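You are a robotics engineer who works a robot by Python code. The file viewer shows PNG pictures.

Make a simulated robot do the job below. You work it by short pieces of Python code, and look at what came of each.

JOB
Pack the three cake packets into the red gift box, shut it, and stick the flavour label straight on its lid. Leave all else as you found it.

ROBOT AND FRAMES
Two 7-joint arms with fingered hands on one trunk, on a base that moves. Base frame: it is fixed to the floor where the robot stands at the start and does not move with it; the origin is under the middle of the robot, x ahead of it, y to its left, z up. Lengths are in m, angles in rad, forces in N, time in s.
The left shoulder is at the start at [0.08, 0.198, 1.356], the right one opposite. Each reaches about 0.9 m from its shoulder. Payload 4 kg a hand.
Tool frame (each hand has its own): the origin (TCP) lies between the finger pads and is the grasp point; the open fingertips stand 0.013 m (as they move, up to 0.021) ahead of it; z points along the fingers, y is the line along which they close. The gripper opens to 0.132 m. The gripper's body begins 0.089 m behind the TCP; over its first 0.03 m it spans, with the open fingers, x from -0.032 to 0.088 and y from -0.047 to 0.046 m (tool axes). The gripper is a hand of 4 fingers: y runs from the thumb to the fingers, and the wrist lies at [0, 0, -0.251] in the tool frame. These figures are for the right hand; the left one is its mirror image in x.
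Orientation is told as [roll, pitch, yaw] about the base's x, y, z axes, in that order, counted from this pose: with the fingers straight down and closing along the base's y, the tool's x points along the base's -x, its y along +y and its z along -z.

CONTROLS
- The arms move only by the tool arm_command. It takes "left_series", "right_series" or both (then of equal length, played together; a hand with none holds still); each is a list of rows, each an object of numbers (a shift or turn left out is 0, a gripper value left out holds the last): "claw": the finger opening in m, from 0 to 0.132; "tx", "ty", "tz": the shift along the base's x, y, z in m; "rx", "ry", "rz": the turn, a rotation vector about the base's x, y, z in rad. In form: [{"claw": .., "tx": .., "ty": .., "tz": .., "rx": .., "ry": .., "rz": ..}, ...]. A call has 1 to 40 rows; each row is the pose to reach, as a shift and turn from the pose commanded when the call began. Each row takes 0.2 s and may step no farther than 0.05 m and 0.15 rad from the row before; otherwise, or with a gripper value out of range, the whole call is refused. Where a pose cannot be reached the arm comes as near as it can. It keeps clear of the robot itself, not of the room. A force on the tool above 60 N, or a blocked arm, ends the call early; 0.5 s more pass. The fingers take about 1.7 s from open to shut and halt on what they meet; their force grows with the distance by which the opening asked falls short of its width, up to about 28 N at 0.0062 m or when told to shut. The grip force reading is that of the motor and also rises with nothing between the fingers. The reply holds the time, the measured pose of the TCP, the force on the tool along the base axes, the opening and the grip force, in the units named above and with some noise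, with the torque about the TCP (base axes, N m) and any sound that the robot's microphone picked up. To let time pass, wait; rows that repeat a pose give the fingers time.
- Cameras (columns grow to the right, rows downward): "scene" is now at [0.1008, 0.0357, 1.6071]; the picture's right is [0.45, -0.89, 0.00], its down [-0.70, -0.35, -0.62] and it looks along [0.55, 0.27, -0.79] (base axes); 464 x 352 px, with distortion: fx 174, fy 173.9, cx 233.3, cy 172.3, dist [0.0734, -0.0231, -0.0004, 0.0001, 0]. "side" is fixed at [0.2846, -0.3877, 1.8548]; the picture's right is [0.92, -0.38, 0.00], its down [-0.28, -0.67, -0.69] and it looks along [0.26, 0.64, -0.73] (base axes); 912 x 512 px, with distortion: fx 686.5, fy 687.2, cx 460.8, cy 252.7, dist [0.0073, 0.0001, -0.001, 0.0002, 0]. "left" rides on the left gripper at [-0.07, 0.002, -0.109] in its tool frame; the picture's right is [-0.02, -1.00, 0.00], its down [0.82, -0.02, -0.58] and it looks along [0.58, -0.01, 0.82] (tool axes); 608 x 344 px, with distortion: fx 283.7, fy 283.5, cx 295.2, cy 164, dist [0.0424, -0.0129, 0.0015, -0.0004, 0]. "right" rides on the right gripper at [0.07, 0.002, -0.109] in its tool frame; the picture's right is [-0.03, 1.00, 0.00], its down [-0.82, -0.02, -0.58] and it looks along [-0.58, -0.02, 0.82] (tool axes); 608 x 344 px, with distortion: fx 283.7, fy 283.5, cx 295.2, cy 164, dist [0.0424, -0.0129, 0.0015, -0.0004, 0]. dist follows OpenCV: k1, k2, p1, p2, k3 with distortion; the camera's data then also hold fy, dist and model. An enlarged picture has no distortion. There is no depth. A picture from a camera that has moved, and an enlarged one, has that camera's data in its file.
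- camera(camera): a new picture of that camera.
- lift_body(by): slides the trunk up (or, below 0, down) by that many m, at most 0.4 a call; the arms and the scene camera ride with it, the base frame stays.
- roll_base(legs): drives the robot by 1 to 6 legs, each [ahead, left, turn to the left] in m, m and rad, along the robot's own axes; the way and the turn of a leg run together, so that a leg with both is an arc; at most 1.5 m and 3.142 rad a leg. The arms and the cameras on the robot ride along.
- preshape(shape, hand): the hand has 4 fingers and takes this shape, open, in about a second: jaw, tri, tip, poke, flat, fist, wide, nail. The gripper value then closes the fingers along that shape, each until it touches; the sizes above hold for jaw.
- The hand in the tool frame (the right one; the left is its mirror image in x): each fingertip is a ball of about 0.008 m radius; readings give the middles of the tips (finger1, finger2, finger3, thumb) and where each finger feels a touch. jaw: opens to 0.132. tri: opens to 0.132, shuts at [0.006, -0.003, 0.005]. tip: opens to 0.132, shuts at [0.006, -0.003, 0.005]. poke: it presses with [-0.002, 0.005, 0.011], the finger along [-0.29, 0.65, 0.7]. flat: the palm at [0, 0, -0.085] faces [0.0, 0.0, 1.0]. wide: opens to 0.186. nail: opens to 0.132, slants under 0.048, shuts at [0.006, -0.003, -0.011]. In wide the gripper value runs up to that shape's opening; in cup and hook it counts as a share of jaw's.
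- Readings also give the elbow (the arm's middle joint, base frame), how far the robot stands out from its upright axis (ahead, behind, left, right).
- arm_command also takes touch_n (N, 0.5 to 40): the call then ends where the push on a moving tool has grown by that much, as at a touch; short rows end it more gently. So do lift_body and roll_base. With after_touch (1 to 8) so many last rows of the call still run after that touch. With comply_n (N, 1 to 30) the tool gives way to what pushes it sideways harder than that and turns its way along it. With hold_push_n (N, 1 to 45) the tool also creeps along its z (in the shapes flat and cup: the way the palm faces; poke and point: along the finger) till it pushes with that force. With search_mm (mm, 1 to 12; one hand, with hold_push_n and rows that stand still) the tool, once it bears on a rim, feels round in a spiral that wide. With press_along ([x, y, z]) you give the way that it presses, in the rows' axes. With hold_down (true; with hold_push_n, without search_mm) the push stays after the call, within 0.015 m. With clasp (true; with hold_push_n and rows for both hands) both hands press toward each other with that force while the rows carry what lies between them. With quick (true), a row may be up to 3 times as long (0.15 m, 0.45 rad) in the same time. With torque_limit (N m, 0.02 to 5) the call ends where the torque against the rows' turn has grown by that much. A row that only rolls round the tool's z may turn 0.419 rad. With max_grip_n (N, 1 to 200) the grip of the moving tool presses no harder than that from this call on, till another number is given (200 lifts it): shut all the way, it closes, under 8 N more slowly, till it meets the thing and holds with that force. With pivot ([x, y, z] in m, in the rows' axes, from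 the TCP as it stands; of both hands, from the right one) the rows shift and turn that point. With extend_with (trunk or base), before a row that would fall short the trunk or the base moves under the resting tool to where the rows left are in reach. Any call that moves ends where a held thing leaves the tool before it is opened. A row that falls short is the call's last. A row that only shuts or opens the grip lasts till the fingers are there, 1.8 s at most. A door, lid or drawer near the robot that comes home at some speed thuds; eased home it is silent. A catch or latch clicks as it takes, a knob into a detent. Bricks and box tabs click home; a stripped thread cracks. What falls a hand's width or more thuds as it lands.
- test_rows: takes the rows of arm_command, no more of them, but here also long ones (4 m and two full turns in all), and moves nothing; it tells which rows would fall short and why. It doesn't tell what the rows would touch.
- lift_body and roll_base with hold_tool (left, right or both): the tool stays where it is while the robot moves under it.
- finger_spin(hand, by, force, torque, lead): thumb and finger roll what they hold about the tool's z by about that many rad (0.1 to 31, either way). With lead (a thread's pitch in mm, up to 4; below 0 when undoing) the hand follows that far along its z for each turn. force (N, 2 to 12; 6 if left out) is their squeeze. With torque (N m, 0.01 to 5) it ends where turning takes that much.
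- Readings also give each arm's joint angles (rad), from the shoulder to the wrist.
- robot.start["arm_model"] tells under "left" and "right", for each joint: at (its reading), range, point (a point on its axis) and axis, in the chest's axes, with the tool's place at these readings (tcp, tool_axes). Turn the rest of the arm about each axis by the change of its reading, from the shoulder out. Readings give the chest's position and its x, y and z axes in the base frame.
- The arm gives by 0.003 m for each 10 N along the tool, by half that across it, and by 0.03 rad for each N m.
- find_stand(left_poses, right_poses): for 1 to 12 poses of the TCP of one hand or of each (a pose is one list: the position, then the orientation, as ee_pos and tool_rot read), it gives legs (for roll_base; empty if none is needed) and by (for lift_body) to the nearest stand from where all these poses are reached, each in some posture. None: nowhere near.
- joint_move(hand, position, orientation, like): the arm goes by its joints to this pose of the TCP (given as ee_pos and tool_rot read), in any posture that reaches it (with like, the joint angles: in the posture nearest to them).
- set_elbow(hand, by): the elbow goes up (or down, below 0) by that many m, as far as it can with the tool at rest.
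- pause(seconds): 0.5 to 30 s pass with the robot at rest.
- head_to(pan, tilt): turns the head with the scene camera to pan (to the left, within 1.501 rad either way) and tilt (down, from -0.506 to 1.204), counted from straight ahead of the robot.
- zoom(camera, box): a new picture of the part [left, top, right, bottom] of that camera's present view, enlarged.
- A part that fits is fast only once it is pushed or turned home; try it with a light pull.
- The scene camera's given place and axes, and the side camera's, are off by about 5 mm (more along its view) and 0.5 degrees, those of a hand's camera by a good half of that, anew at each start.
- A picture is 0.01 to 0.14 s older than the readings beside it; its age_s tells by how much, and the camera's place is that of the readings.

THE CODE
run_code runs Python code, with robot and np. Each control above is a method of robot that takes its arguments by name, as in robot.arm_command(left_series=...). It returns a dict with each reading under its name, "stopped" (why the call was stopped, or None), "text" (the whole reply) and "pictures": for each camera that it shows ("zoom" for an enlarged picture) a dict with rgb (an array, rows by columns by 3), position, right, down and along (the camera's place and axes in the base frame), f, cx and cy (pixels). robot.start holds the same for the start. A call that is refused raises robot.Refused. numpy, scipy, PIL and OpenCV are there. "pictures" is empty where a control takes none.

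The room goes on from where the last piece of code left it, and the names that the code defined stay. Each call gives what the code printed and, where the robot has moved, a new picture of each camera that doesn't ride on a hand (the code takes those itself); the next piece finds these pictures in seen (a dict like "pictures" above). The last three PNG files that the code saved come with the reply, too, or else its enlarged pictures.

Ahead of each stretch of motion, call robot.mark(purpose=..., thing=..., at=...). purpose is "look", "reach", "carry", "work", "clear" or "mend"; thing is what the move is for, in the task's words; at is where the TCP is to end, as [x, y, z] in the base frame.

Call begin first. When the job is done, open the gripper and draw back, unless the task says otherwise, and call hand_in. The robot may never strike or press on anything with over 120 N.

Request:
begin()

```text
The code runs in /workdir/runs/start0.
t: 0.0
left_ee_pos: [0.3261, 0.4184, 0.9515]
left_tool_rot: [0.0, 0.002, 0.001]
left_ft_force: [-0.9, -0.6, -0.8]
left_wrist_torque: [-0.02, -0.02, 0.0]
left_width: 0.1318
left_grasp_force: 0.1
left_shape: jaw
left_fingertips: [[-0.0175, 0.0742, 0.0046], [0.0186, 0.0734, 0.0048], [0.0173, -0.0744, 0.0054], [-0.018, -0.0738, 0.0053]]
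left_joint angles: [0.731, -0.668, 1.382, 1.251, 1.045, -2.578, 1.885]
left_elbow: [0.1048, 0.2199, 1.1207]
right_ee_pos: [0.3175, 0.0209, 0.9844]
right_tool_rot: [0.001, 0.002, 0.001]
right_ft_force: [-0.1, 0.3, 0.1]
right_wrist_torque: [0.01, 0.02, -0.01]
right_width: 0.1318
right_grasp_force: 0.1
right_shape: jaw
right_fingertips: [[0.0176, 0.0733, 0.0049], [-0.0184, 0.0736, 0.0047], [-0.0187, -0.0735, 0.0056], [0.0179, -0.0744, 0.0055]]
right_joint angles: [-0.744, -0.675, 1.417, 1.319, 1.847, 2.861, 1.019]
right_elbow: [0.1084, -0.1728, 1.1253]
trunk travel left (down, up): [-0.765, 0.075]
robot x, y, heading: [0.0007, -0.0004, 0.003]
stands out: [0.42, 0.275, 0.501, 0.352]
chest position: [0.001, 0.0019, 1.3548]
chest axes: [[1.0, 0.0, -0.001], [0.0, 1.0, -0.0008], [0.001, 0.0008, 1.0]]
head pan, tilt: [0.463, 0.906]
at 0 s; pictures: scene, side
```

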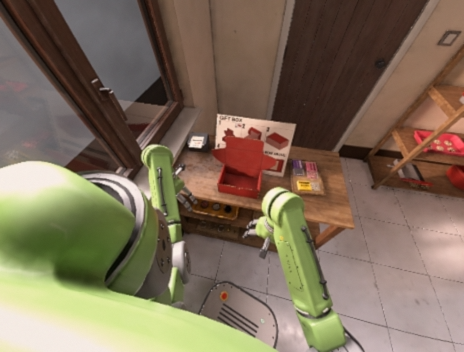

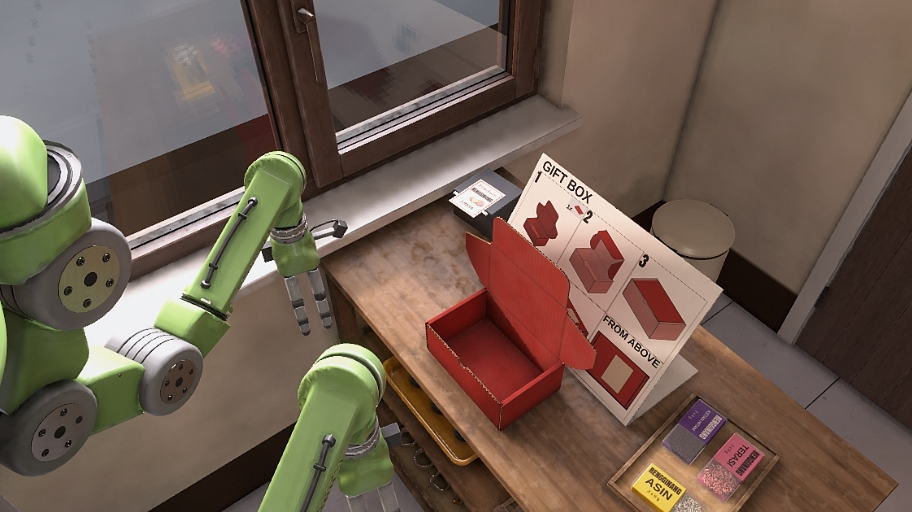

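```python
from PIL import Image
import json
def sv(p,name):
    Image.fromarray(np.asarray(p['rgb']).astype(np.uint8)).save(name)
print(robot.start.keys())
for k,p in robot.start['pictures'].items():
    print(k,{a:b for a,b in p.items() if a!='rgb'})
r=robot.zoom(camera='side',box=[480,140,740,430]); sv(r['pictures']['zoom'],'a.png'); print(r['text'])
r=robot.zoom(camera='side',box=[400,200,620,440]); sv(r['pictures']['zoom'],'b.png')
r=robot.zoom(camera='side',box=[430,160,540,240]); sv(r['pictures']['zoom'],'c.png')
print({a:b for a,b in r['pictures']['zoom'].items() if a!='rgb'})
```

```text
dict_keys(['stopped', 'text', 't', 'left_ee_pos', 'left_tool_rot', 'left_ft_force', 'left_wrist_torque', 'left_width', 'left_grasp_force', 'left_shape', 'left_fingertips', 'left_joint angles', 'left_elbow', 'right_ee_pos', 'right_tool_rot', 'right_ft_force', 'right_wrist_torque', 'right_width', 'right_grasp_force', 'right_shape', 'right_fingertips', 'right_joint angles', 'right_elbow', 'trunk travel left (down, up)', 'robot x, y, heading', 'stands out', 'chest position', 'chest axes', 'head pan, tilt', 'pictures', 'arm_model'])
scene {'position': array([0.1008, 0.0357, 1.6071]), 'right': array([ 4.464e-01, -8.948e-01,  3.000e-04]), 'down': array([-0.7048, -0.3518, -0.616 ]), 'along': array([ 0.5513,  0.2748, -0.7877]), 'f': 174.0, 'cx': 233.3, 'cy': 172.3, 'fy': 173.9, 'dist': array([ 0.0734, -0.0231, -0.0004,  0.0001,  0.    ]), 'model': 'radial', 'age_s': 0.028}
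right {'position': array([0.248 , 0.0229, 1.0946]), 'right': array([ 2.520e-02,  9.997e-01, -4.000e-04]), 'down': array([ 0.8162, -0.0204,  0.5773]), 'along': array([ 0.5771, -0.0149, -0.8165]), 'f': 283.7, 'cx': 295.2, 'cy': 164.0, 'fy': 283.5, 'dist': array([ 0.0424, -0.0129,  0.0015, -0.0004,  0.    ]), 'model': 'radial', 'age_s': 0.041}
left {'position': array([0.3947, 0.4203, 1.0608]), 'right': array([ 2.660e-02, -9.997e-01, -3.000e-04]), 'down': array([-0.8158, -0.0218,  0.578 ]), 'along': array([-0.5777, -0.015 , -0.8161]), 'f': 283.7, 'cx': 295.2, 'cy': 164.0, 'fy': 283.5, 'dist': array([ 0.0424, -0.0129,  0.0015, -0.0004,  0.    ]), 'model': 'radial', 'age_s': 0.032}
side {'position': array([ 0.2846, -0.3877,  1.8548]), 'right': array([ 0.9248, -0.3804,  0.    ]), 'down': array([-0.2765, -0.6722, -0.6868]), 'along': array([ 0.2612,  0.6352, -0.7268]), 'f': 686.5, 'cx': 460.8, 'cy': 252.7, 'fy': 687.2, 'dist': array([ 0.0073,  0.0001, -0.001 ,  0.0002,  0.    ]), 'model': 'radial', 'age_s': 0.098}
1.77 times; it has an f, cx and cy of its own
{'position': array([ 0.2846, -0.3877,  1.8548]), 'right': array([ 0.9248, -0.3804,  0.    ]), 'down': array([-0.2765, -0.6722, -0.6868]), 'along': array([ 0.2612,  0.6352, -0.7268]), 'f': 4414.2, 'cx': 300.3, 'cy': 595.2, 'age_s': 0.098}
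at 0 s; pictures: a.png, b.png, c.png
```

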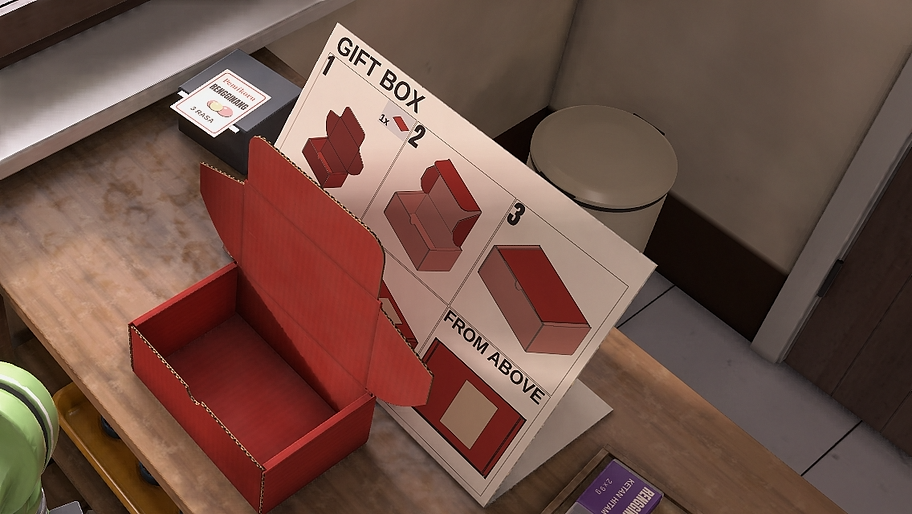

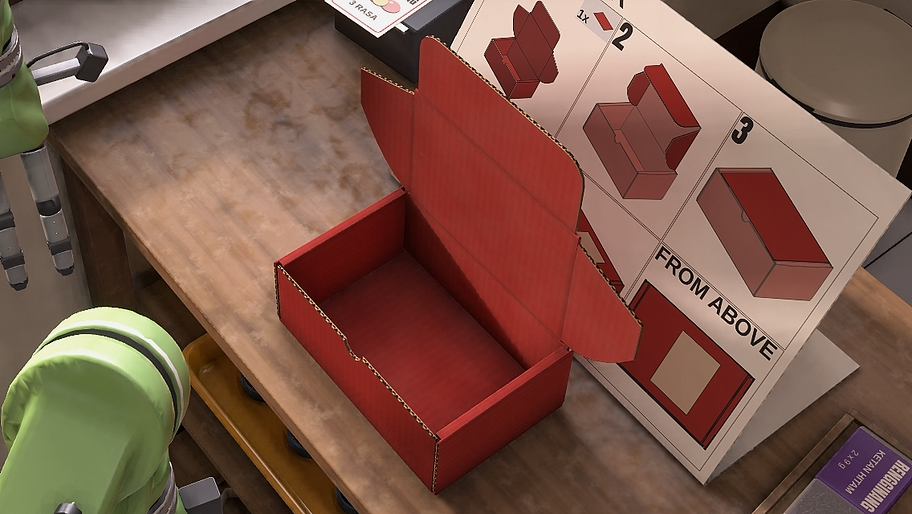

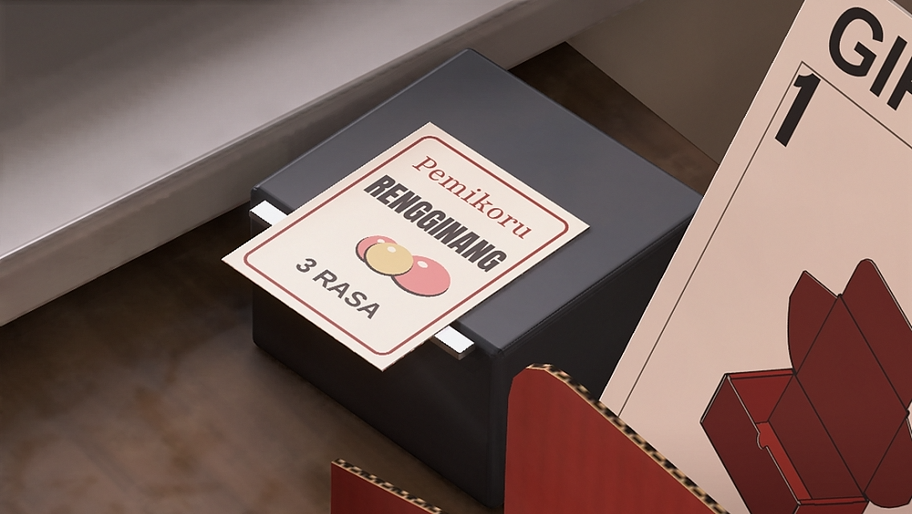

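```python
r=robot.zoom(camera='side',box=[510,160,640,310]); sv(r['pictures']['zoom'],'a.png')
r=robot.zoom(camera='side',box=[560,270,700,420]); sv(r['pictures']['zoom'],'b.png')
r=robot.zoom(camera='side',box=[600,380,800,512]); sv(r['pictures']['zoom'],'c.png')
```

```text
at 0 s; pictures: a.png, b.png, c.png
```

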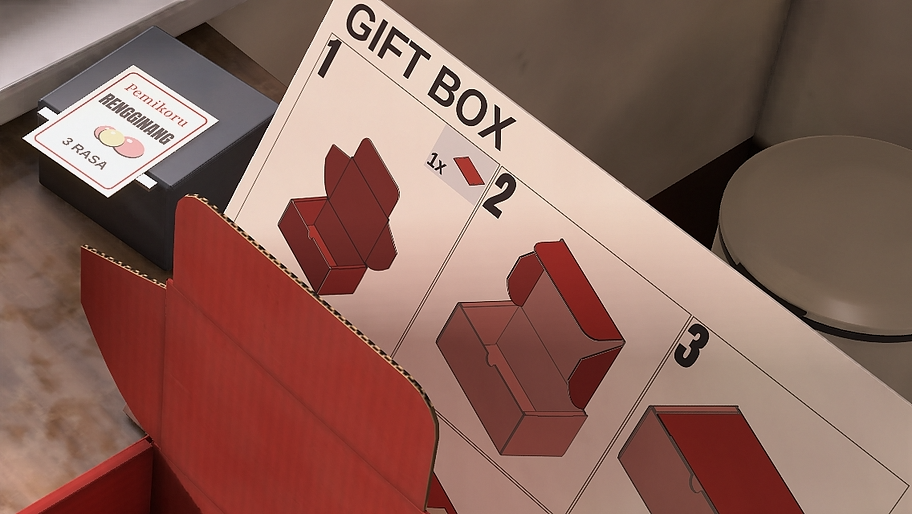

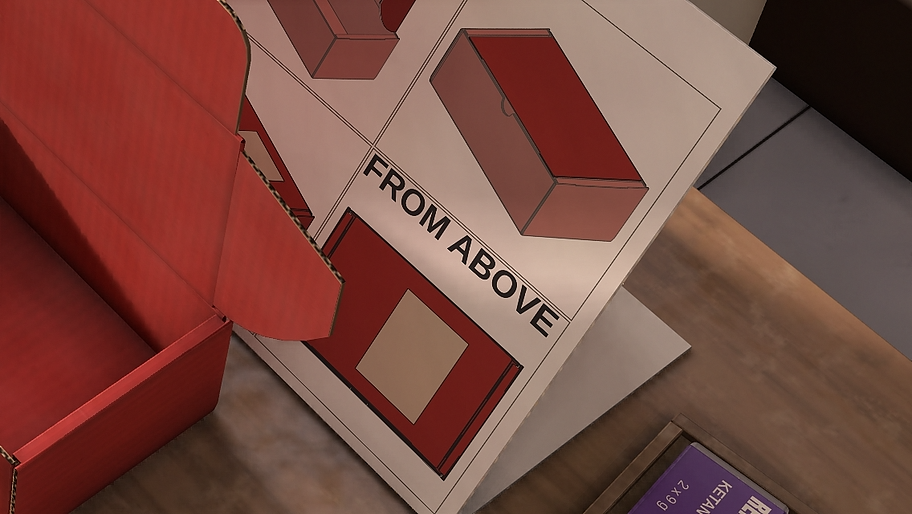

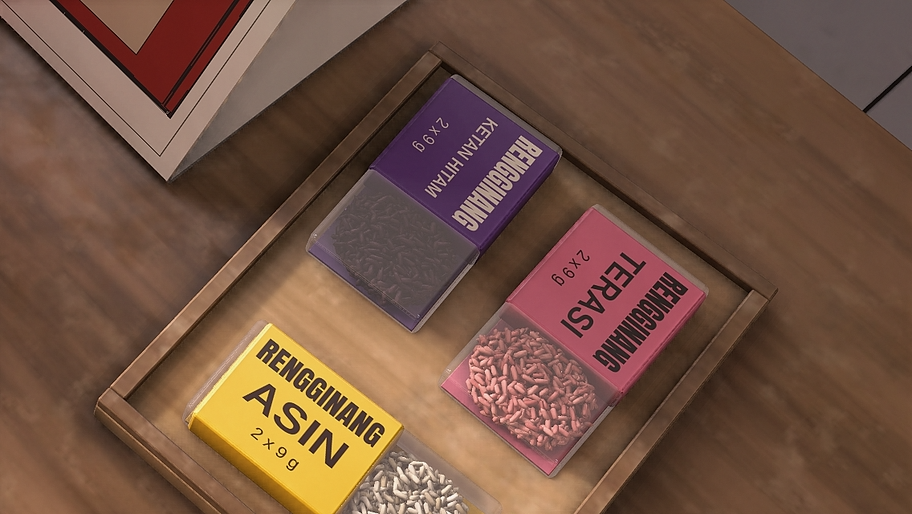

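```python
r=robot.zoom(camera='scene',box=[180,105,340,225]); sv(r['pictures']['zoom'],'a.png'); Z1=r['pictures']['zoom']
r=robot.camera(camera='right'); sv(r['pictures']['right'],'b.png')
r=robot.camera(camera='left'); sv(r['pictures']['left'],'c.png')
print(json.dumps(robot.start['arm_model'],default=lambda x:np.asarray(x).tolist()))
```

```text
{"left": {"at": [0.73077, -0.66811, 1.38143, 1.25175, 1.04493, -2.57733, 1.88461], "range": [[-1.8675, 1.8675], [-1.15192, 2.16421], [-0.45379, 1.65806], [0.03491, 2.56563], [-2.86234, 2.86234], [-2.86234, 2.86234], [-3.00197, 3.00197]], "point": [[0.0786, 0.1964, 0.1004], [0.0787, 0.1965, 0.0004], [0.0014, 0.1272, -0.1316], [0.1036, 0.2188, -0.2348], [0.181, 0.2882, -0.2305], [0.3236, 0.416, -0.1506], [0.3236, 0.4161, -0.2206]], "axis": [[-0.001, -0.0008, 1.0], [0.6675, -0.7447, 0.0001], [0.6675, -0.7447, 0.0001], [0.6675, -0.7447, 0.0001], [-0.6872, -0.616, -0.3851], [-0.2684, -0.8243, 0.4985], [-0.0009, -0.0017, 1.0]], "slides": [false, false, false, false, false, false, false], "tcp": [0.3238, 0.4164, -0.4019], "tool_axes": [[-1.0, 0.0007, -0.0009], [0.0007, 1.0, 0.0017], [0.0009, 0.0017, -1.0]]}, "right": {"at": [-0.74281, -0.67544, 1.41633, 1.31929, 1.84691, 2.86007, 1.0191], "range": [[-1.8675, 1.8675], [-1.15192, 2.16421], [-0.45379, 1.65806], [0.03491, 2.56563], [-2.86234, 2.86234], [-2.86234, 2.86234], [-3.00197, 3.00197]], "point": [[0.0786, -0.1986, 0.1001], [0.0787, -0.1986, 0.0001], [0.0015, -0.2695, -0.1311], [0.1047, -0.1748, -0.2306], [0.1806, -0.105, -0.2163], [0.3154, 0.0188, -0.1186], [0.3154, 0.0188, -0.1886]], "axis": [[0.001, 0.0008, -1.0], [0.6764, -0.7365, 0.0001], [0.6764, -0.7365, 0.0001], [0.6764, -0.7365, 0.0001], [0.6496, 0.5966, 0.4712], [0.4544, 0.7378, -0.4992], [0.0009, 0.0008, -1.0]], "slides":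 [false, false, false, false, false, false, false], "tcp": [0.3156, 0.019, -0.3699], "tool_axes": [[-1.0, 0.0, -0.0009], [0.0, 1.0, 0.0008], [0.0009, 0.0008, -1.0]]}}
at 0 s; pictures: a.png, b.png, c.png
```

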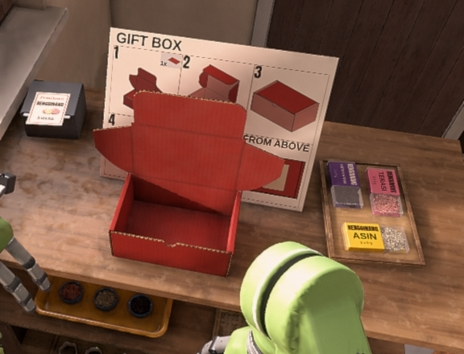

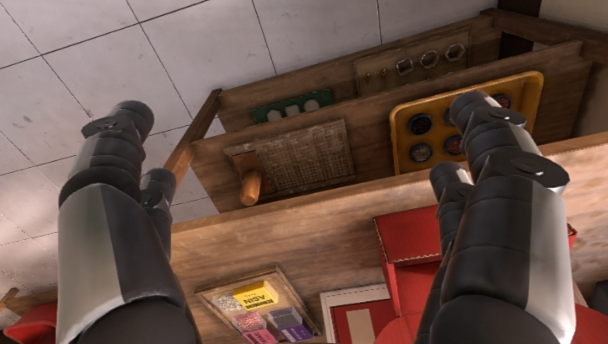

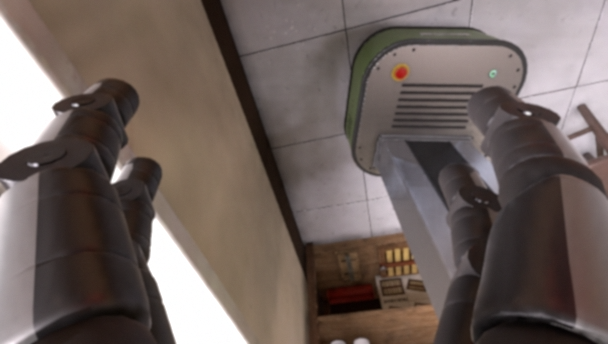

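```python
import cv2
from scipy.spatial.transform import Rotation as Rot
np.set_printoptions(precision=4,suppress=True,linewidth=150)
def Kd(p):
    K=np.array([[p['f'],0,p['cx']],[0,p.get('fy',p['f']),p['cy']],[0,0,1.]]); d=np.array(p.get('dist',np.zeros(5)),float); return K,d
def Rc(p):
    R=np.array([p['right'],p['down'],p['along']],float).T
    u,s,vt=np.linalg.svd(R); return u@vt
def ray(p,uv):
    K,d=Kd(p); x=cv2.undistortPoints(np.array([[uv]],float),K,d)[0,0]
    v=Rc(p)@np.array([x[0],x[1],1]); return np.array(p['position'],float),v/np.linalg.norm(v)
def proj(p,X):
    K,d=Kd(p); X=np.atleast_2d(X).astype(float); Xc=(X-p['position'])@Rc(p)
    return cv2.projectPoints(Xc,np.zeros(3),np.zeros(3),K,d)[0][:,0]
def tri(*obs):
    A=np.zeros((3,3));b=np.zeros(3);rs=[ray(p,uv) for p,uv in obs]
    for o,v in rs:
        M=np.eye(3)-np.outer(v,v);A+=M;b+=M@o
    X=np.linalg.solve(A,b)
    return X,[round(float(np.linalg.norm(np.cross(X-o,v))),4) for o,v in rs]
def onz(p,uv,z):
    o,v=ray(p,uv); return o+v*(z-o[2])/v[2]
def zm(cam,box,name=None,scale=1):
    p=robot.zoom(camera=cam,box=box)['pictures']['zoom']
    if name:
        im=Image.fromarray(np.asarray(p['rgb']).astype(np.uint8))
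        if scale!=1: im=im.resize((im.width*scale,im.height*scale),Image.BICUBIC)
        im.save(name)
    return p
SB=zm('scene',[205,130,293,202],'a.png',2)
DB=zm('side',[415,208,605,432],'b.png',2)
SP=zm('scene',[280,153,336,199],'c.png',2)
print(SB['rgb'].shape,SB['f'],DB['f'],SP['f'])
```

```text
(354, 464, 3) 859.9 1576.0 1348.3
at 0 s; pictures: a.png, b.png, c.png
```

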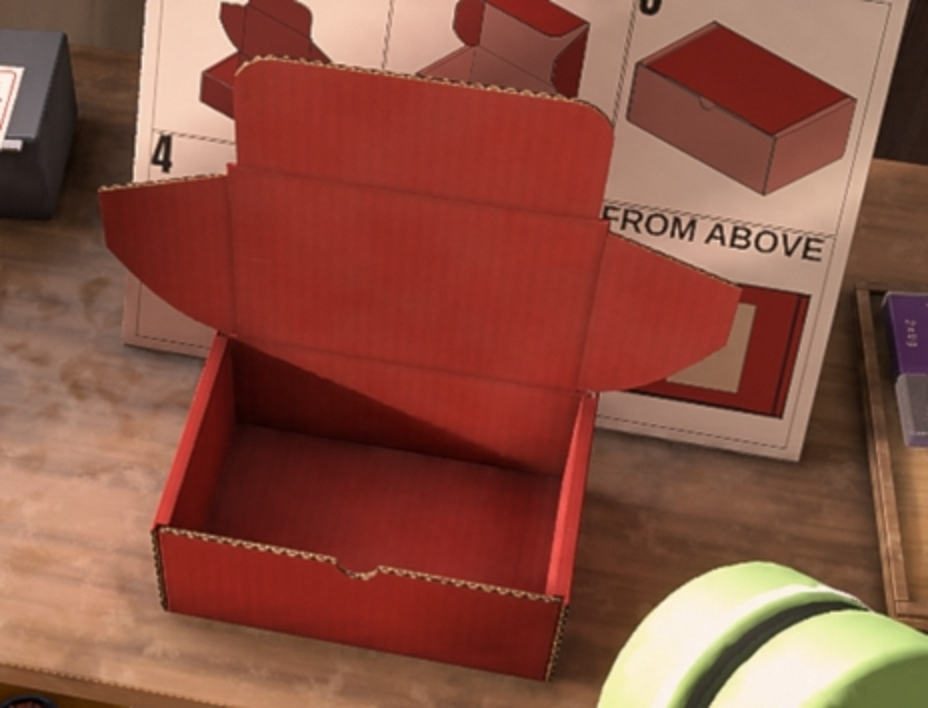

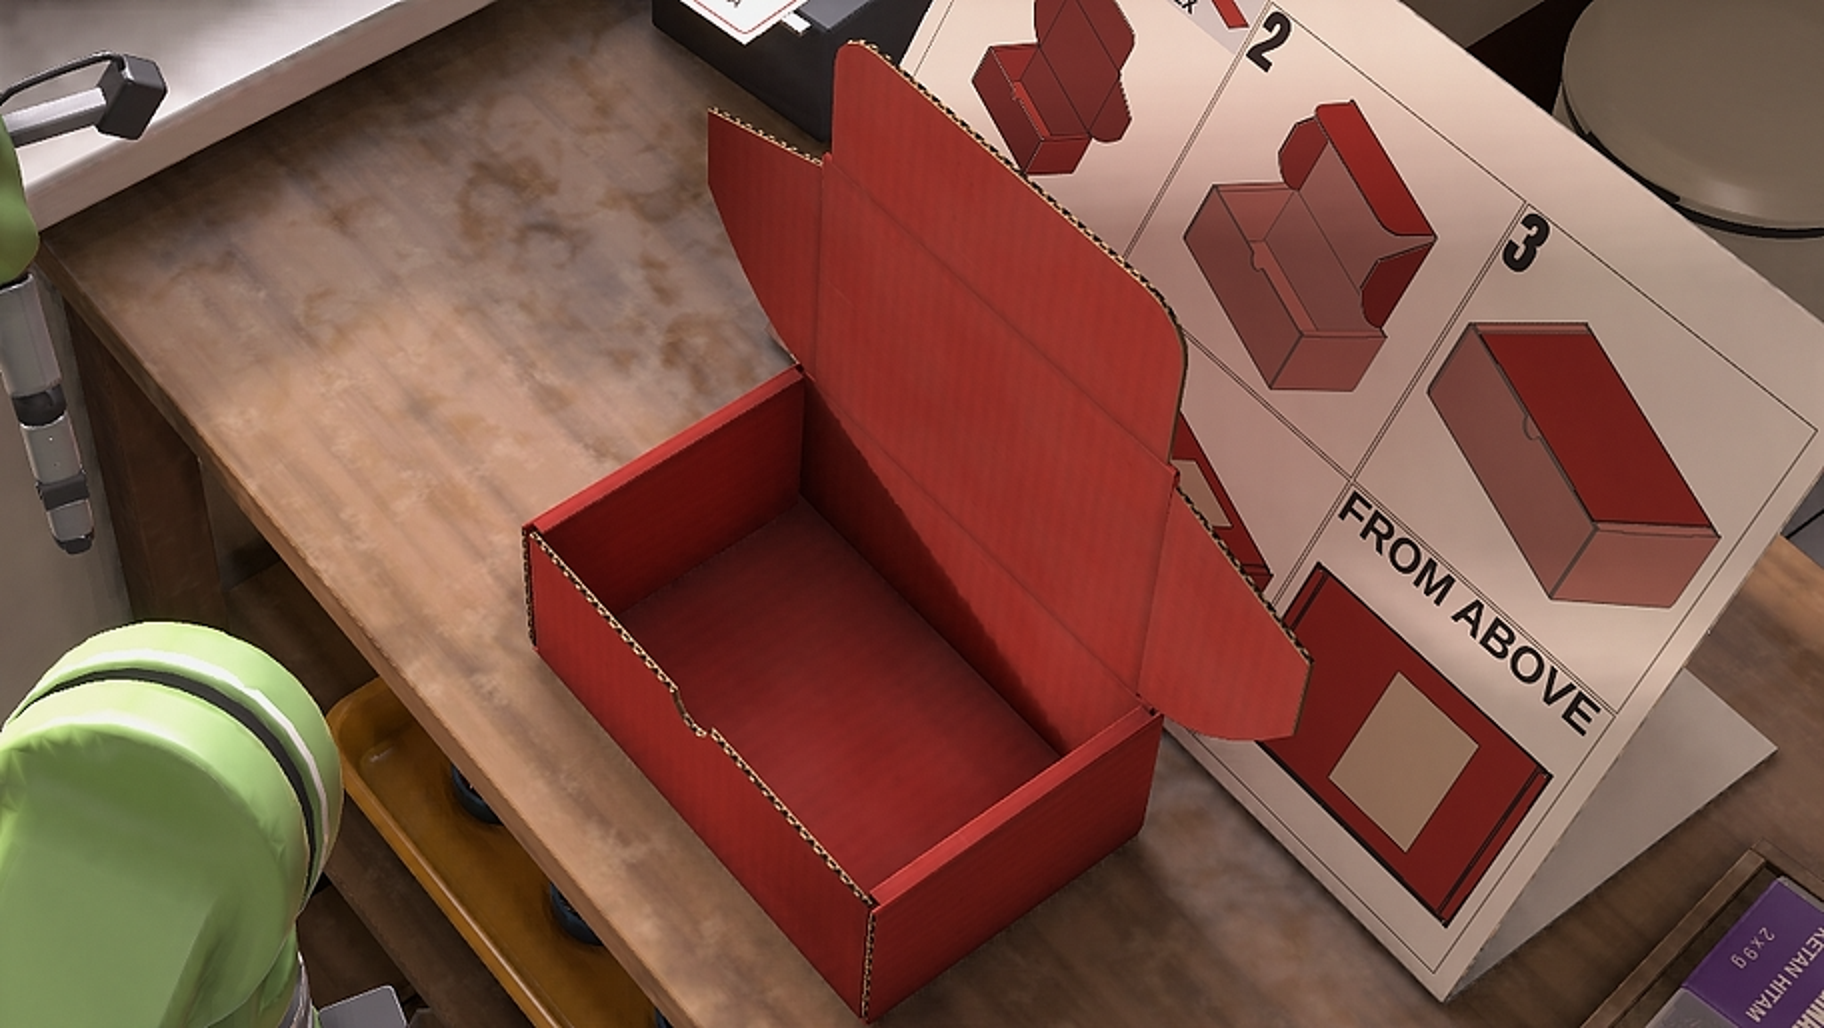

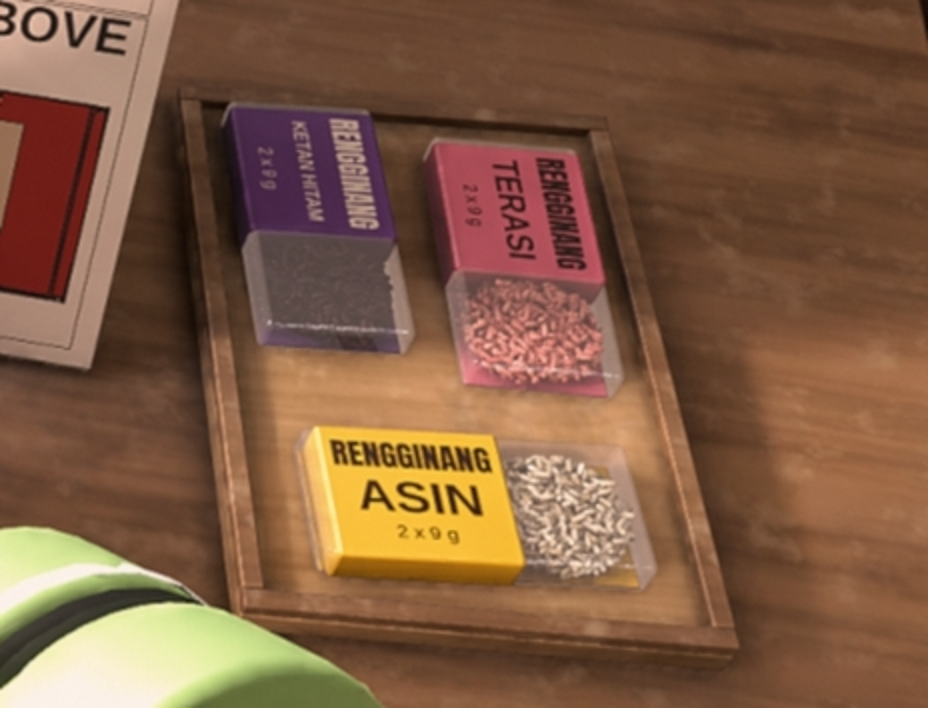

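```python
def h2(uv): return ((uv[0]+.5)/2-.5,(uv[1]+.5)/2-.5)
pts={
'FLtop':((154,526),(524,526)),
'FRtop':((569,601),(876,908)),
'FRbot':((549,679),(868,1022)),
'FLbot':((165,610),(534,650)),
'BLtop':((220,335),(797,367)),
'BRtop':((598,396),(1162,714)),
'BLin_bot':((237,423),(801,495)),
'lidL':((229,164),(826,154)),
'lidR':((608,221),(1175,467)),
'earLtip':((101,189),(710,110)),
'earL2':((107,245),(709,184)),
'earRtip':((741,288),(1312,662)),
'earR2':((727,343),(1294,736)),
'notchL':((337,561),(676,690)),
'notchR':((380,569),(711,733)),
'cardR':((799,461),(1443,1001)),
'hingeL':((236,338),(808,376)),
'hingeR':((578,391),(1138,697)),
'tuckL':((255,59),(860,42)),
}
P={}
for k,(a,b) in pts.items():
    P[k],e=tri((SB,h2(a)),(DB,h2(b))); print(k,P[k],e)
SL=zm('scene',[180,125,220,158],'a.png',2)
DL=zm('side',[430,160,540,240],'b.png',1)
DP=zm('side',[600,380,800,512],'c.png',1)
```

```text
FLtop [0.5116 0.3306 0.8783] [0.0004, 0.0004]
FRtop [0.5669 0.1249 0.8766] [0.0018, 0.0018]
FRbot [0.5684 0.1264 0.7936] [0.0012, 0.0012]
FLbot [0.5128 0.3313 0.7944] [0.0004, 0.0004]
BLtop [0.6413 0.3627 0.8788] [0.0017, 0.0017]
BRtop [0.6994 0.1595 0.874 ] [0.0026, 0.0026]
BLin_bot [0.6417 0.3551 0.8031] [0.0021, 0.0021]
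lidL [0.6458 0.3539 1.0092] [0.0016, 0.0016]
lidR [0.6943 0.1713 1.009 ] [0.0026, 0.0026]
earLtip [0.6265 0.4199 0.9795] [0.0013, 0.0013]
earL2 [0.6268 0.4209 0.9366] [0.001, 0.001]
earRtip [0.7143 0.1033 0.9738] [0.0021, 0.0021]
earR2 [0.7132 0.1019 0.9328] [0.0016, 0.0016]
notchL [0.5377 0.2392 0.8741] [0.0013, 0.0013]
notchR [0.5429 0.2173 0.8736] [0.0008, 0.0008]
cardR [0.7673 0.0493 0.7987] [0.0026, 0.0026]
hingeL [0.6414 0.3528 0.8826] [0.0026, 0.0026]
hingeR [0.6948 0.1693 0.8763] [0.0014, 0.0014]
tuckL [0.6503 0.3396 1.0782] [0.0015, 0.0015]
at 0 s; pictures: a.png, b.png, c.png
```

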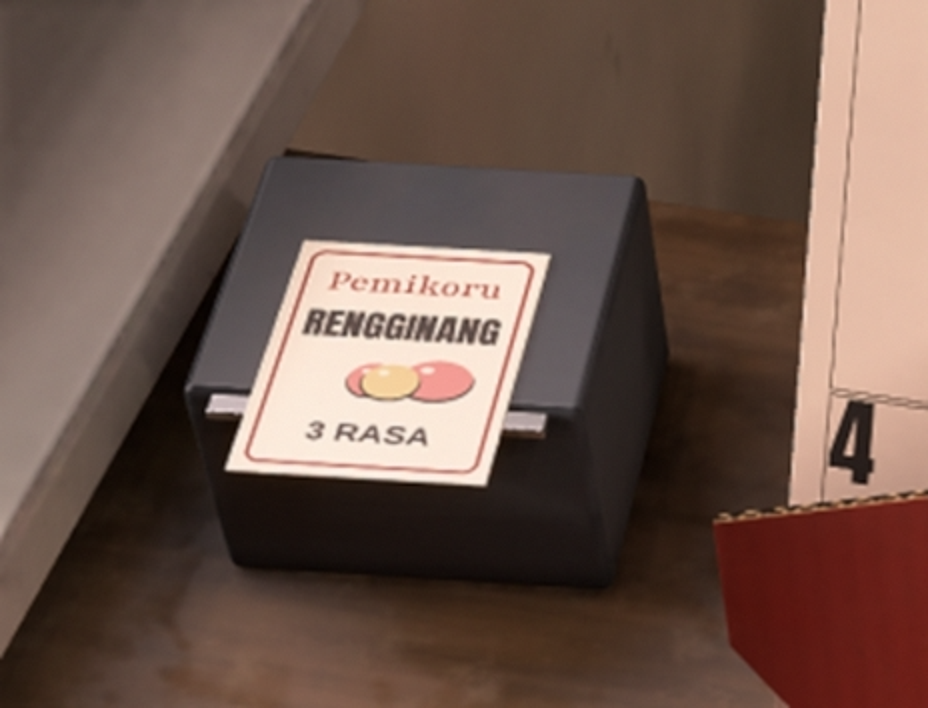

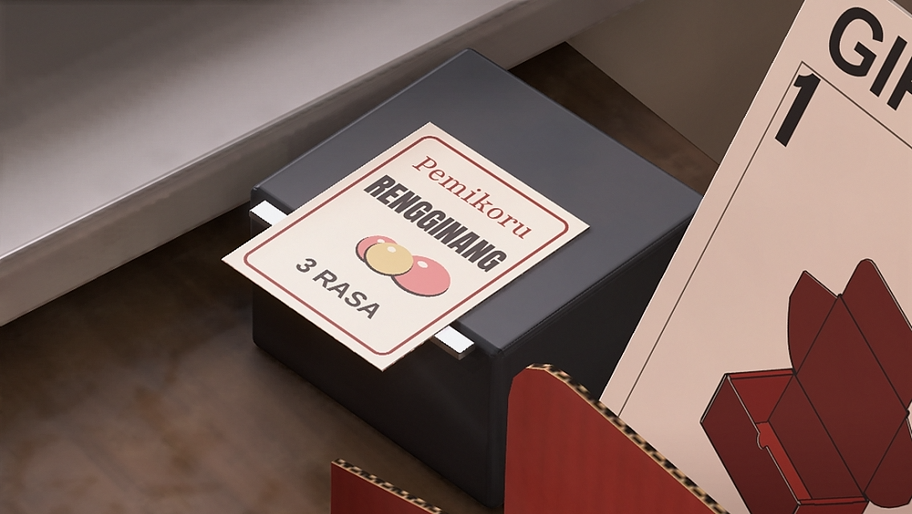

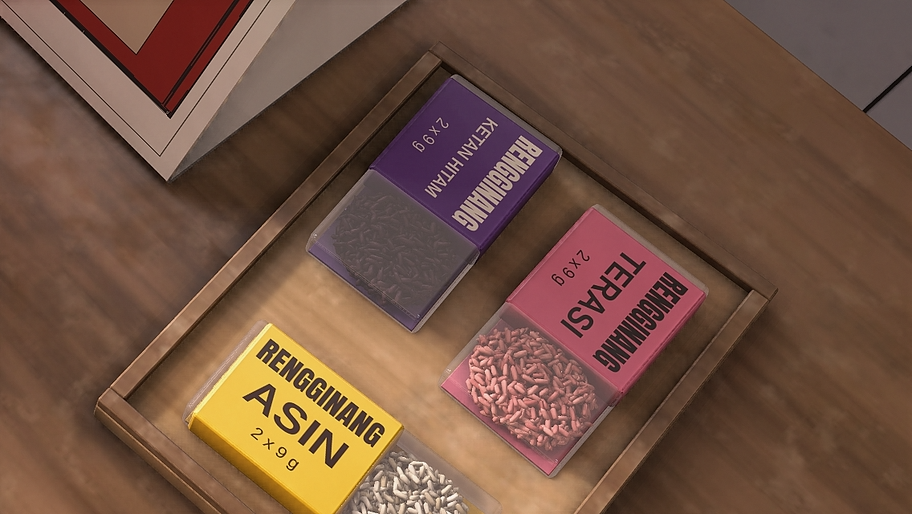

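```python
for k,(a,b) in {'labBL':((303,240),(430,122)),'labBR':((551,254),(590,227)),'labFR':((486,486),(383,371)),'labFL':((225,470),(222,260)),
 'dispBLtop':((273,157),(470,48)),'dispFLtop':((188,385),(252,190)),'dispFRtop':((580,411),(502,349)),'dispFLbot':((233,565),(254,345)),'barR':((545,413),(474,343)),'barL':((210,394),(265,202))}.items():
    P[k],e=tri((SL,h2(a)),(DL,b)); print(k,P[k],e)
for k,(a,b) in {'trayBL':((180,88),(436,43)),'trayBR':((607,117),(778,291)),'trayFL':((243,615),(97,402)),
 'puBL':((232,106),(452,78)),'puBR':((369,112),(559,155)),'puML':((254,231),(371,168)),'puMR':((394,241),(481,251)),
 'puFL':((265,325),(306,248)),'puFR':((413,333),(415,333)),
 'piBL':((436,142),(592,209)),'piBR':((575,149),(706,292)),'piML':((457,270),(506,300)),'piMR':((604,283),(624,394)),'piFR':((622,382),(553,478)),
 'yBL':((316,427),(270,323)),'yBM':((496,436),(403,426)),'yFL':((335,557),(194,413)),'yFM':((522,569),(334,524)),'cardR':((91,369),(168,181))}.items():
    P[k],e=tri((SP,h2(a)),(DP,b)); print(k,P[k],e)
S0=robot.start['pictures']['scene'];D0=robot.start['pictures']['side']
print('cardTL',tri((Z1,(110,28)),(D0,(543,153))),'cardTR',tri((Z1,(338,57)),(D0,(722,290))))
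for uv in [(322,262),(400,355),(520,505),(897,483),(700,328)]: print(uv,onz(D0,uv,0.796))
```

```text
labBL [0.7612 0.6555 0.8734] [0.0019, 0.0019]
labBR [0.789  0.5867 0.8731] [0.002, 0.002]
labFR [0.6993 0.5513 0.8712] [0.0018, 0.0018]
labFL [0.6706 0.619  0.8727] [0.0015, 0.0015]
dispBLtop [0.7899 0.6867 0.8724] [0.0022, 0.0022]
dispFLtop [0.6924 0.6466 0.8745] [0.0008, 0.0008]
dispFRtop [0.7385 0.5455 0.8706] [0.0027, 0.0027]
dispFLbot [0.6939 0.6501 0.7995] [0.0009, 0.0009]
barR [0.7319 0.5526 0.871 ] [0.0016, 0.0016]
barL [0.6952 0.642  0.8713] [0.0013, 0.0013]
trayBL [0.9112 0.0577 0.8087] [0.003, 0.003]
trayBR [ 0.9714 -0.0981  0.8094] [0.0034, 0.0034]
trayFL [ 0.6843 -0.029   0.8026] [0.0032, 0.0032]
puBL [0.9019 0.0365 0.8175] [0.0029, 0.0029]
puBR [ 0.922  -0.0128  0.8179] [0.0025, 0.0025]
puML [0.8425 0.0124 0.8179] [0.0031, 0.0031]
puMR [ 0.8649 -0.0367  0.814 ] [0.003, 0.003]
puFL [ 0.8003 -0.0047  0.8134] [0.0001, 0.0001]
puFR [ 0.82   -0.0547  0.8143] [0.0003, 0.0003]
piBL [ 0.9186 -0.0397  0.8177] [0.0029, 0.0029]
piBR [ 0.9383 -0.0889  0.8181] [0.0026, 0.0026]
piML [ 0.8588 -0.0605  0.8173] [0.0034, 0.0034]
piMR [ 0.8797 -0.1117  0.8144] [0.0033, 0.0033]
piFR [ 0.8342 -0.1276  0.8128] [0.0009, 0.0009]
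yBL [ 0.7631 -0.0311  0.8166] [0.0028, 0.0028]
yBM [ 0.7873 -0.0896  0.8176] [0.003, 0.003]
yFL [ 0.715  -0.051   0.8117] [0.0029, 0.0029]
yFM [ 0.7423 -0.1107  0.8086] [0.0035, 0.0035]
cardR [0.7676 0.049  0.7977] [0.0028, 0.0028]
cardTL (array([0.8079, 0.4847, 1.0551]), [0.0025, 0.0025]) cardTR (array([0.908 , 0.0856, 1.0557]), [0.0016, 0.0016])
(322, 262) [0.386  0.6234 0.796 ]
(400, 355) [0.461  0.3387 0.796 ]
(520, 505) [ 0.5435 -0.0031  0.796 ]
(897, 483) [ 1.1195 -0.2001  0.796 ]
(700, 328) [1.0144 0.1787 0.796 ]
at 0 s; pictures: none, as the robot has not moved
```

```python
H1=zm('side',[230,210,380,345],'a.png',1)
T1=zm('side',[655,388,785,470],'b.png',2)
T2=zm('side',[600,440,750,512],'c.png',2)
```

```text
at 0 s; pictures: a.png, b.png, c.png
```

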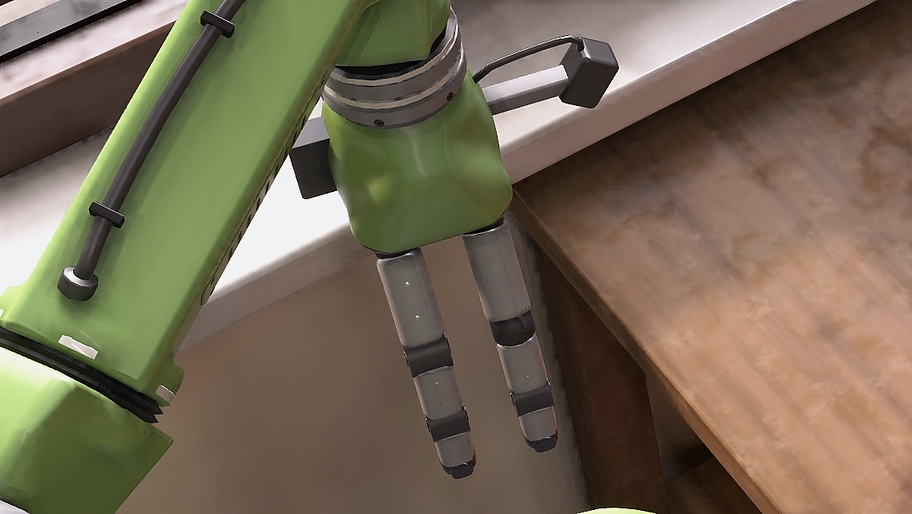

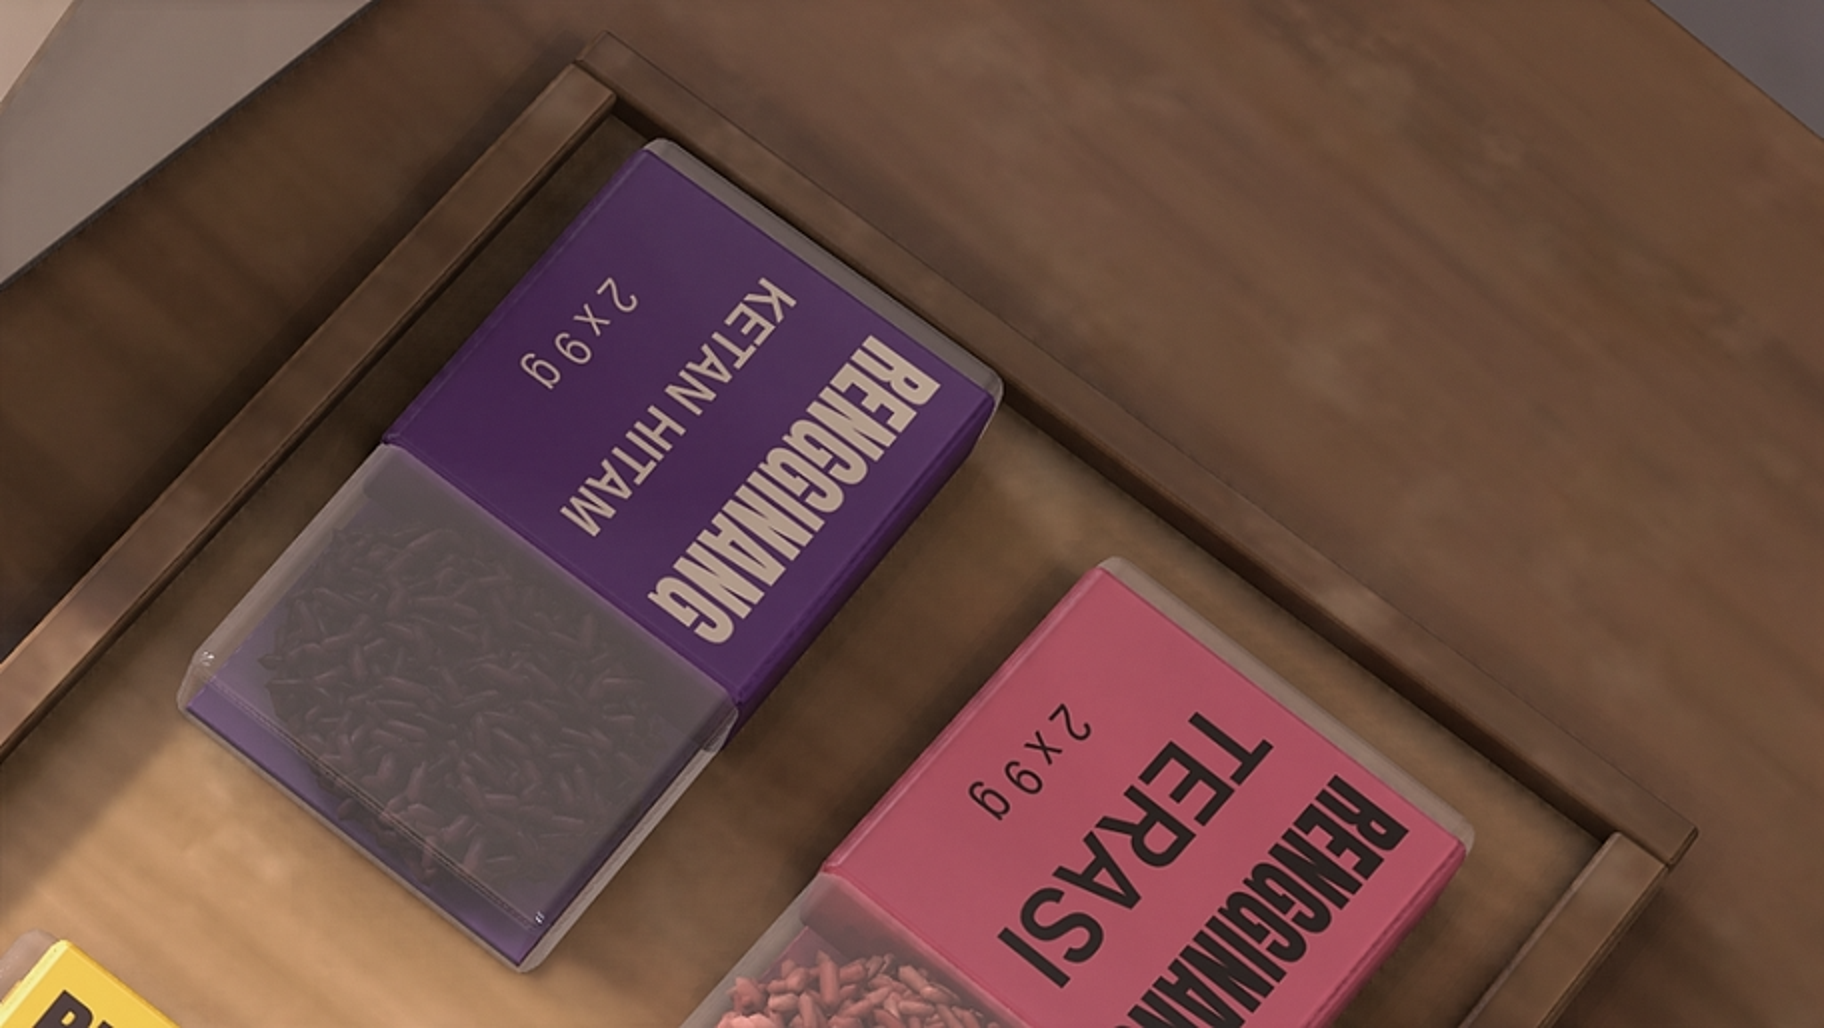

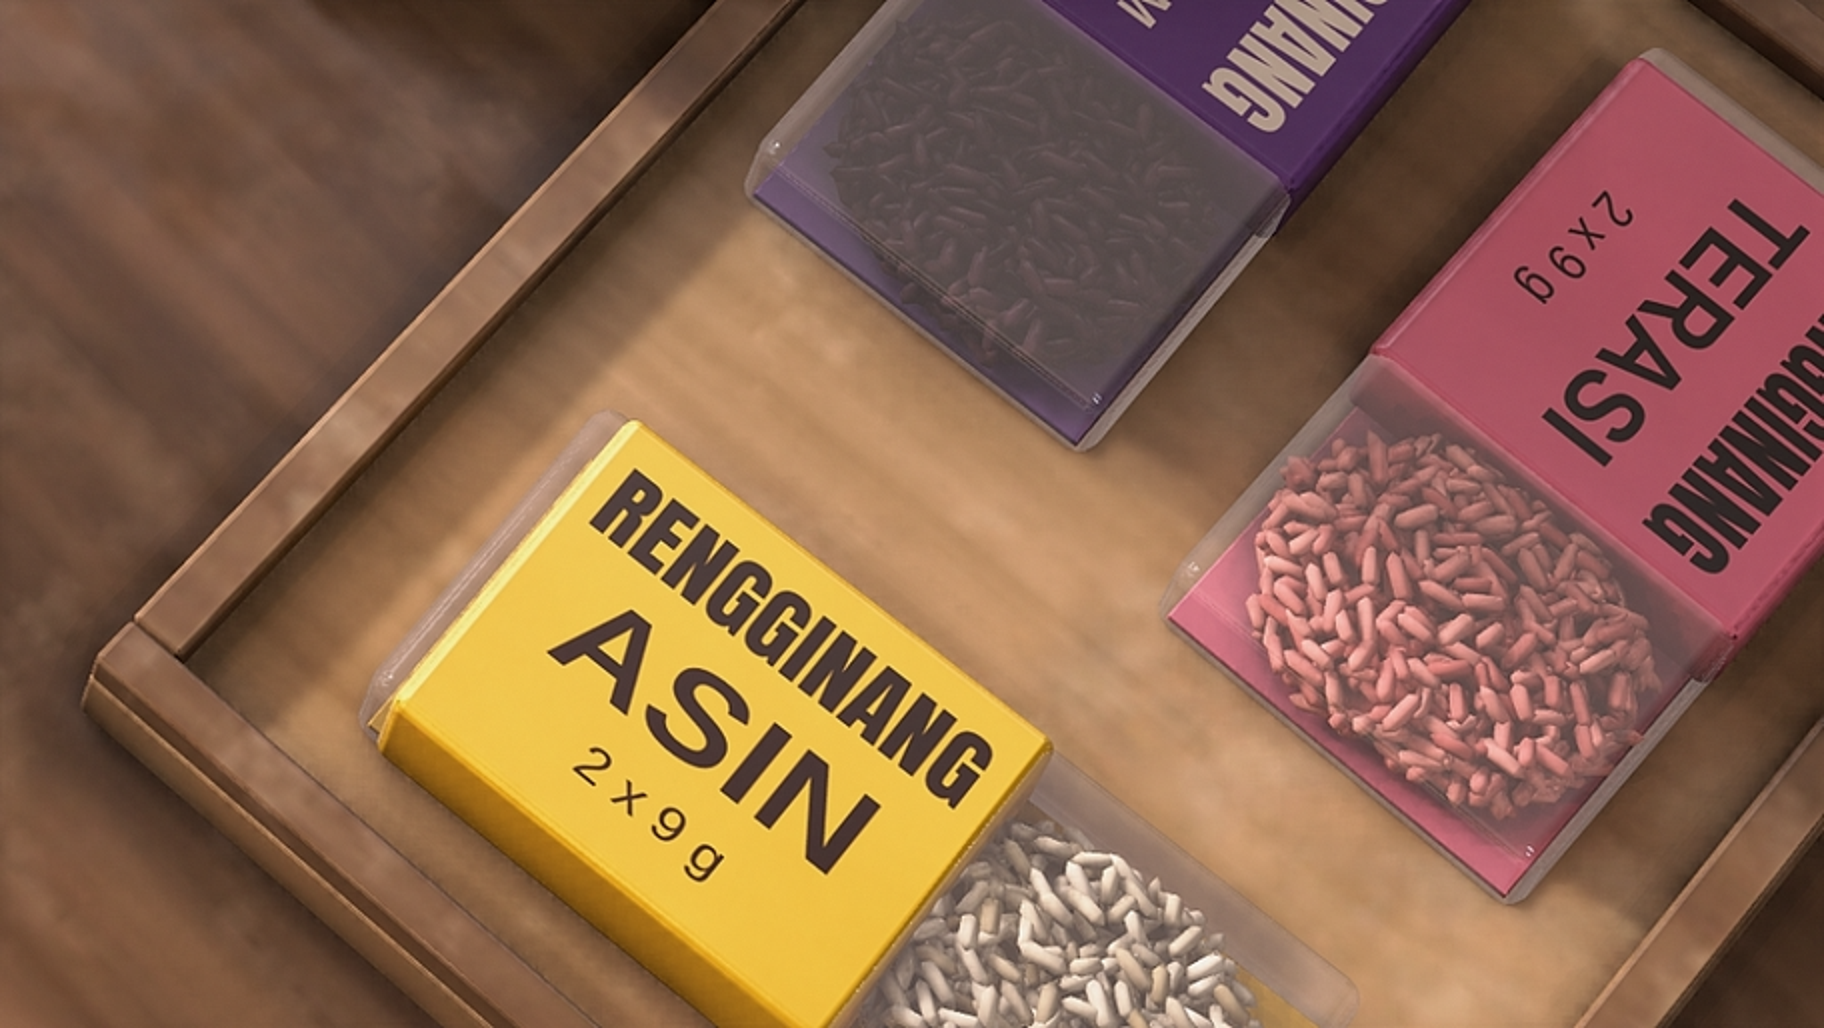

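```python
L0=robot.start['pictures']['left'];R0=robot.start['pictures']['right']
es,e=tri((S0,(224,296)),(L0,(401,72)));print('estop',es,e)
for uv in [(352,45),(385,27),(450,27),(505,35),(527,60)]: print(uv,onz(L0,uv,es[2]-0.02))
for uv in [(222,283),(245,290),(270,308),(277,325)]: print(uv,onz(S0,uv,es[2]-0.02))
AM=robot.start['arm_model']
def fk(hand,q,chest=None):
    m=AM[hand];T=np.eye(4);pts=[];axs=[]
    for i in range(7):
        a=np.array(m['axis'][i],float);a/=np.linalg.norm(a);p=np.array(m['point'][i])
        pts.append(T[:3,:3]@p+T[:3,3]);axs.append(T[:3,:3]@a)
        E=np.eye(4);E[:3,:3]=Rot.from_rotvec(a*(q[i]-m['at'][i])).as_matrix();E[:3,3]=p-E[:3,:3]@p
        T=T@E
    pos=T[:3,:3]@np.array(m['tcp'])+T[:3,3];R=T[:3,:3]@np.array(m['tool_axes']).T
    pts=np.array(pts);axs=np.array(axs)
    if chest is not None:
        c,C=chest;pos=C@pos+c;R=C@R;pts=pts@C.T+c;axs=axs@C.T
    return pos,R,pts,axs
R00=np.diag([-1.,1,-1])
def rpy2R(r): return Rot.from_euler('xyz',r).as_matrix()@R00
def R2rpy(R): return Rot.from_matrix(R@R00.T).as_euler('xyz')
def chest_of(r): return (np.array(r['chest position']),np.array(r['chest axes']).T)
st=robot.start
for h in ['left','right']:
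    print(fk(h,st[h+'_joint angles'],chest_of(st))[0],st[h+'_ee_pos'])
a=zm('scene',[140,90,230,190],'a.png',2); b=zm('side',[180,60,600,330],'b.png',1)
SS,DS=a,b
c=zm('scene',[160,150,370,300],'c.png',2); ST=c
```

```text
estop [0.1487 0.1205 0.2605] [0.0031, 0.0031]
(352, 45) [0.2146 0.2614 0.2405]
(385, 27) [0.2603 0.1818 0.2405]
(450, 27) [0.2631 0.0134 0.2405]
(505, 35) [ 0.2462 -0.1363  0.2405]
(527, 60) [ 0.1839 -0.225   0.2405]
(222, 283) [0.2001 0.1675 0.2405]
(245, 290) [0.2336 0.0178 0.2405]
(270, 308) [ 0.2219 -0.1527  0.2405]
(277, 325) [ 0.1686 -0.2125  0.2405]
[0.3243 0.4181 0.9523] [0.3261, 0.4184, 0.9515]
[0.316  0.0212 0.9849] [0.3175, 0.0209, 0.9844]
at 0 s; pictures: a.png, b.png, c.png
```

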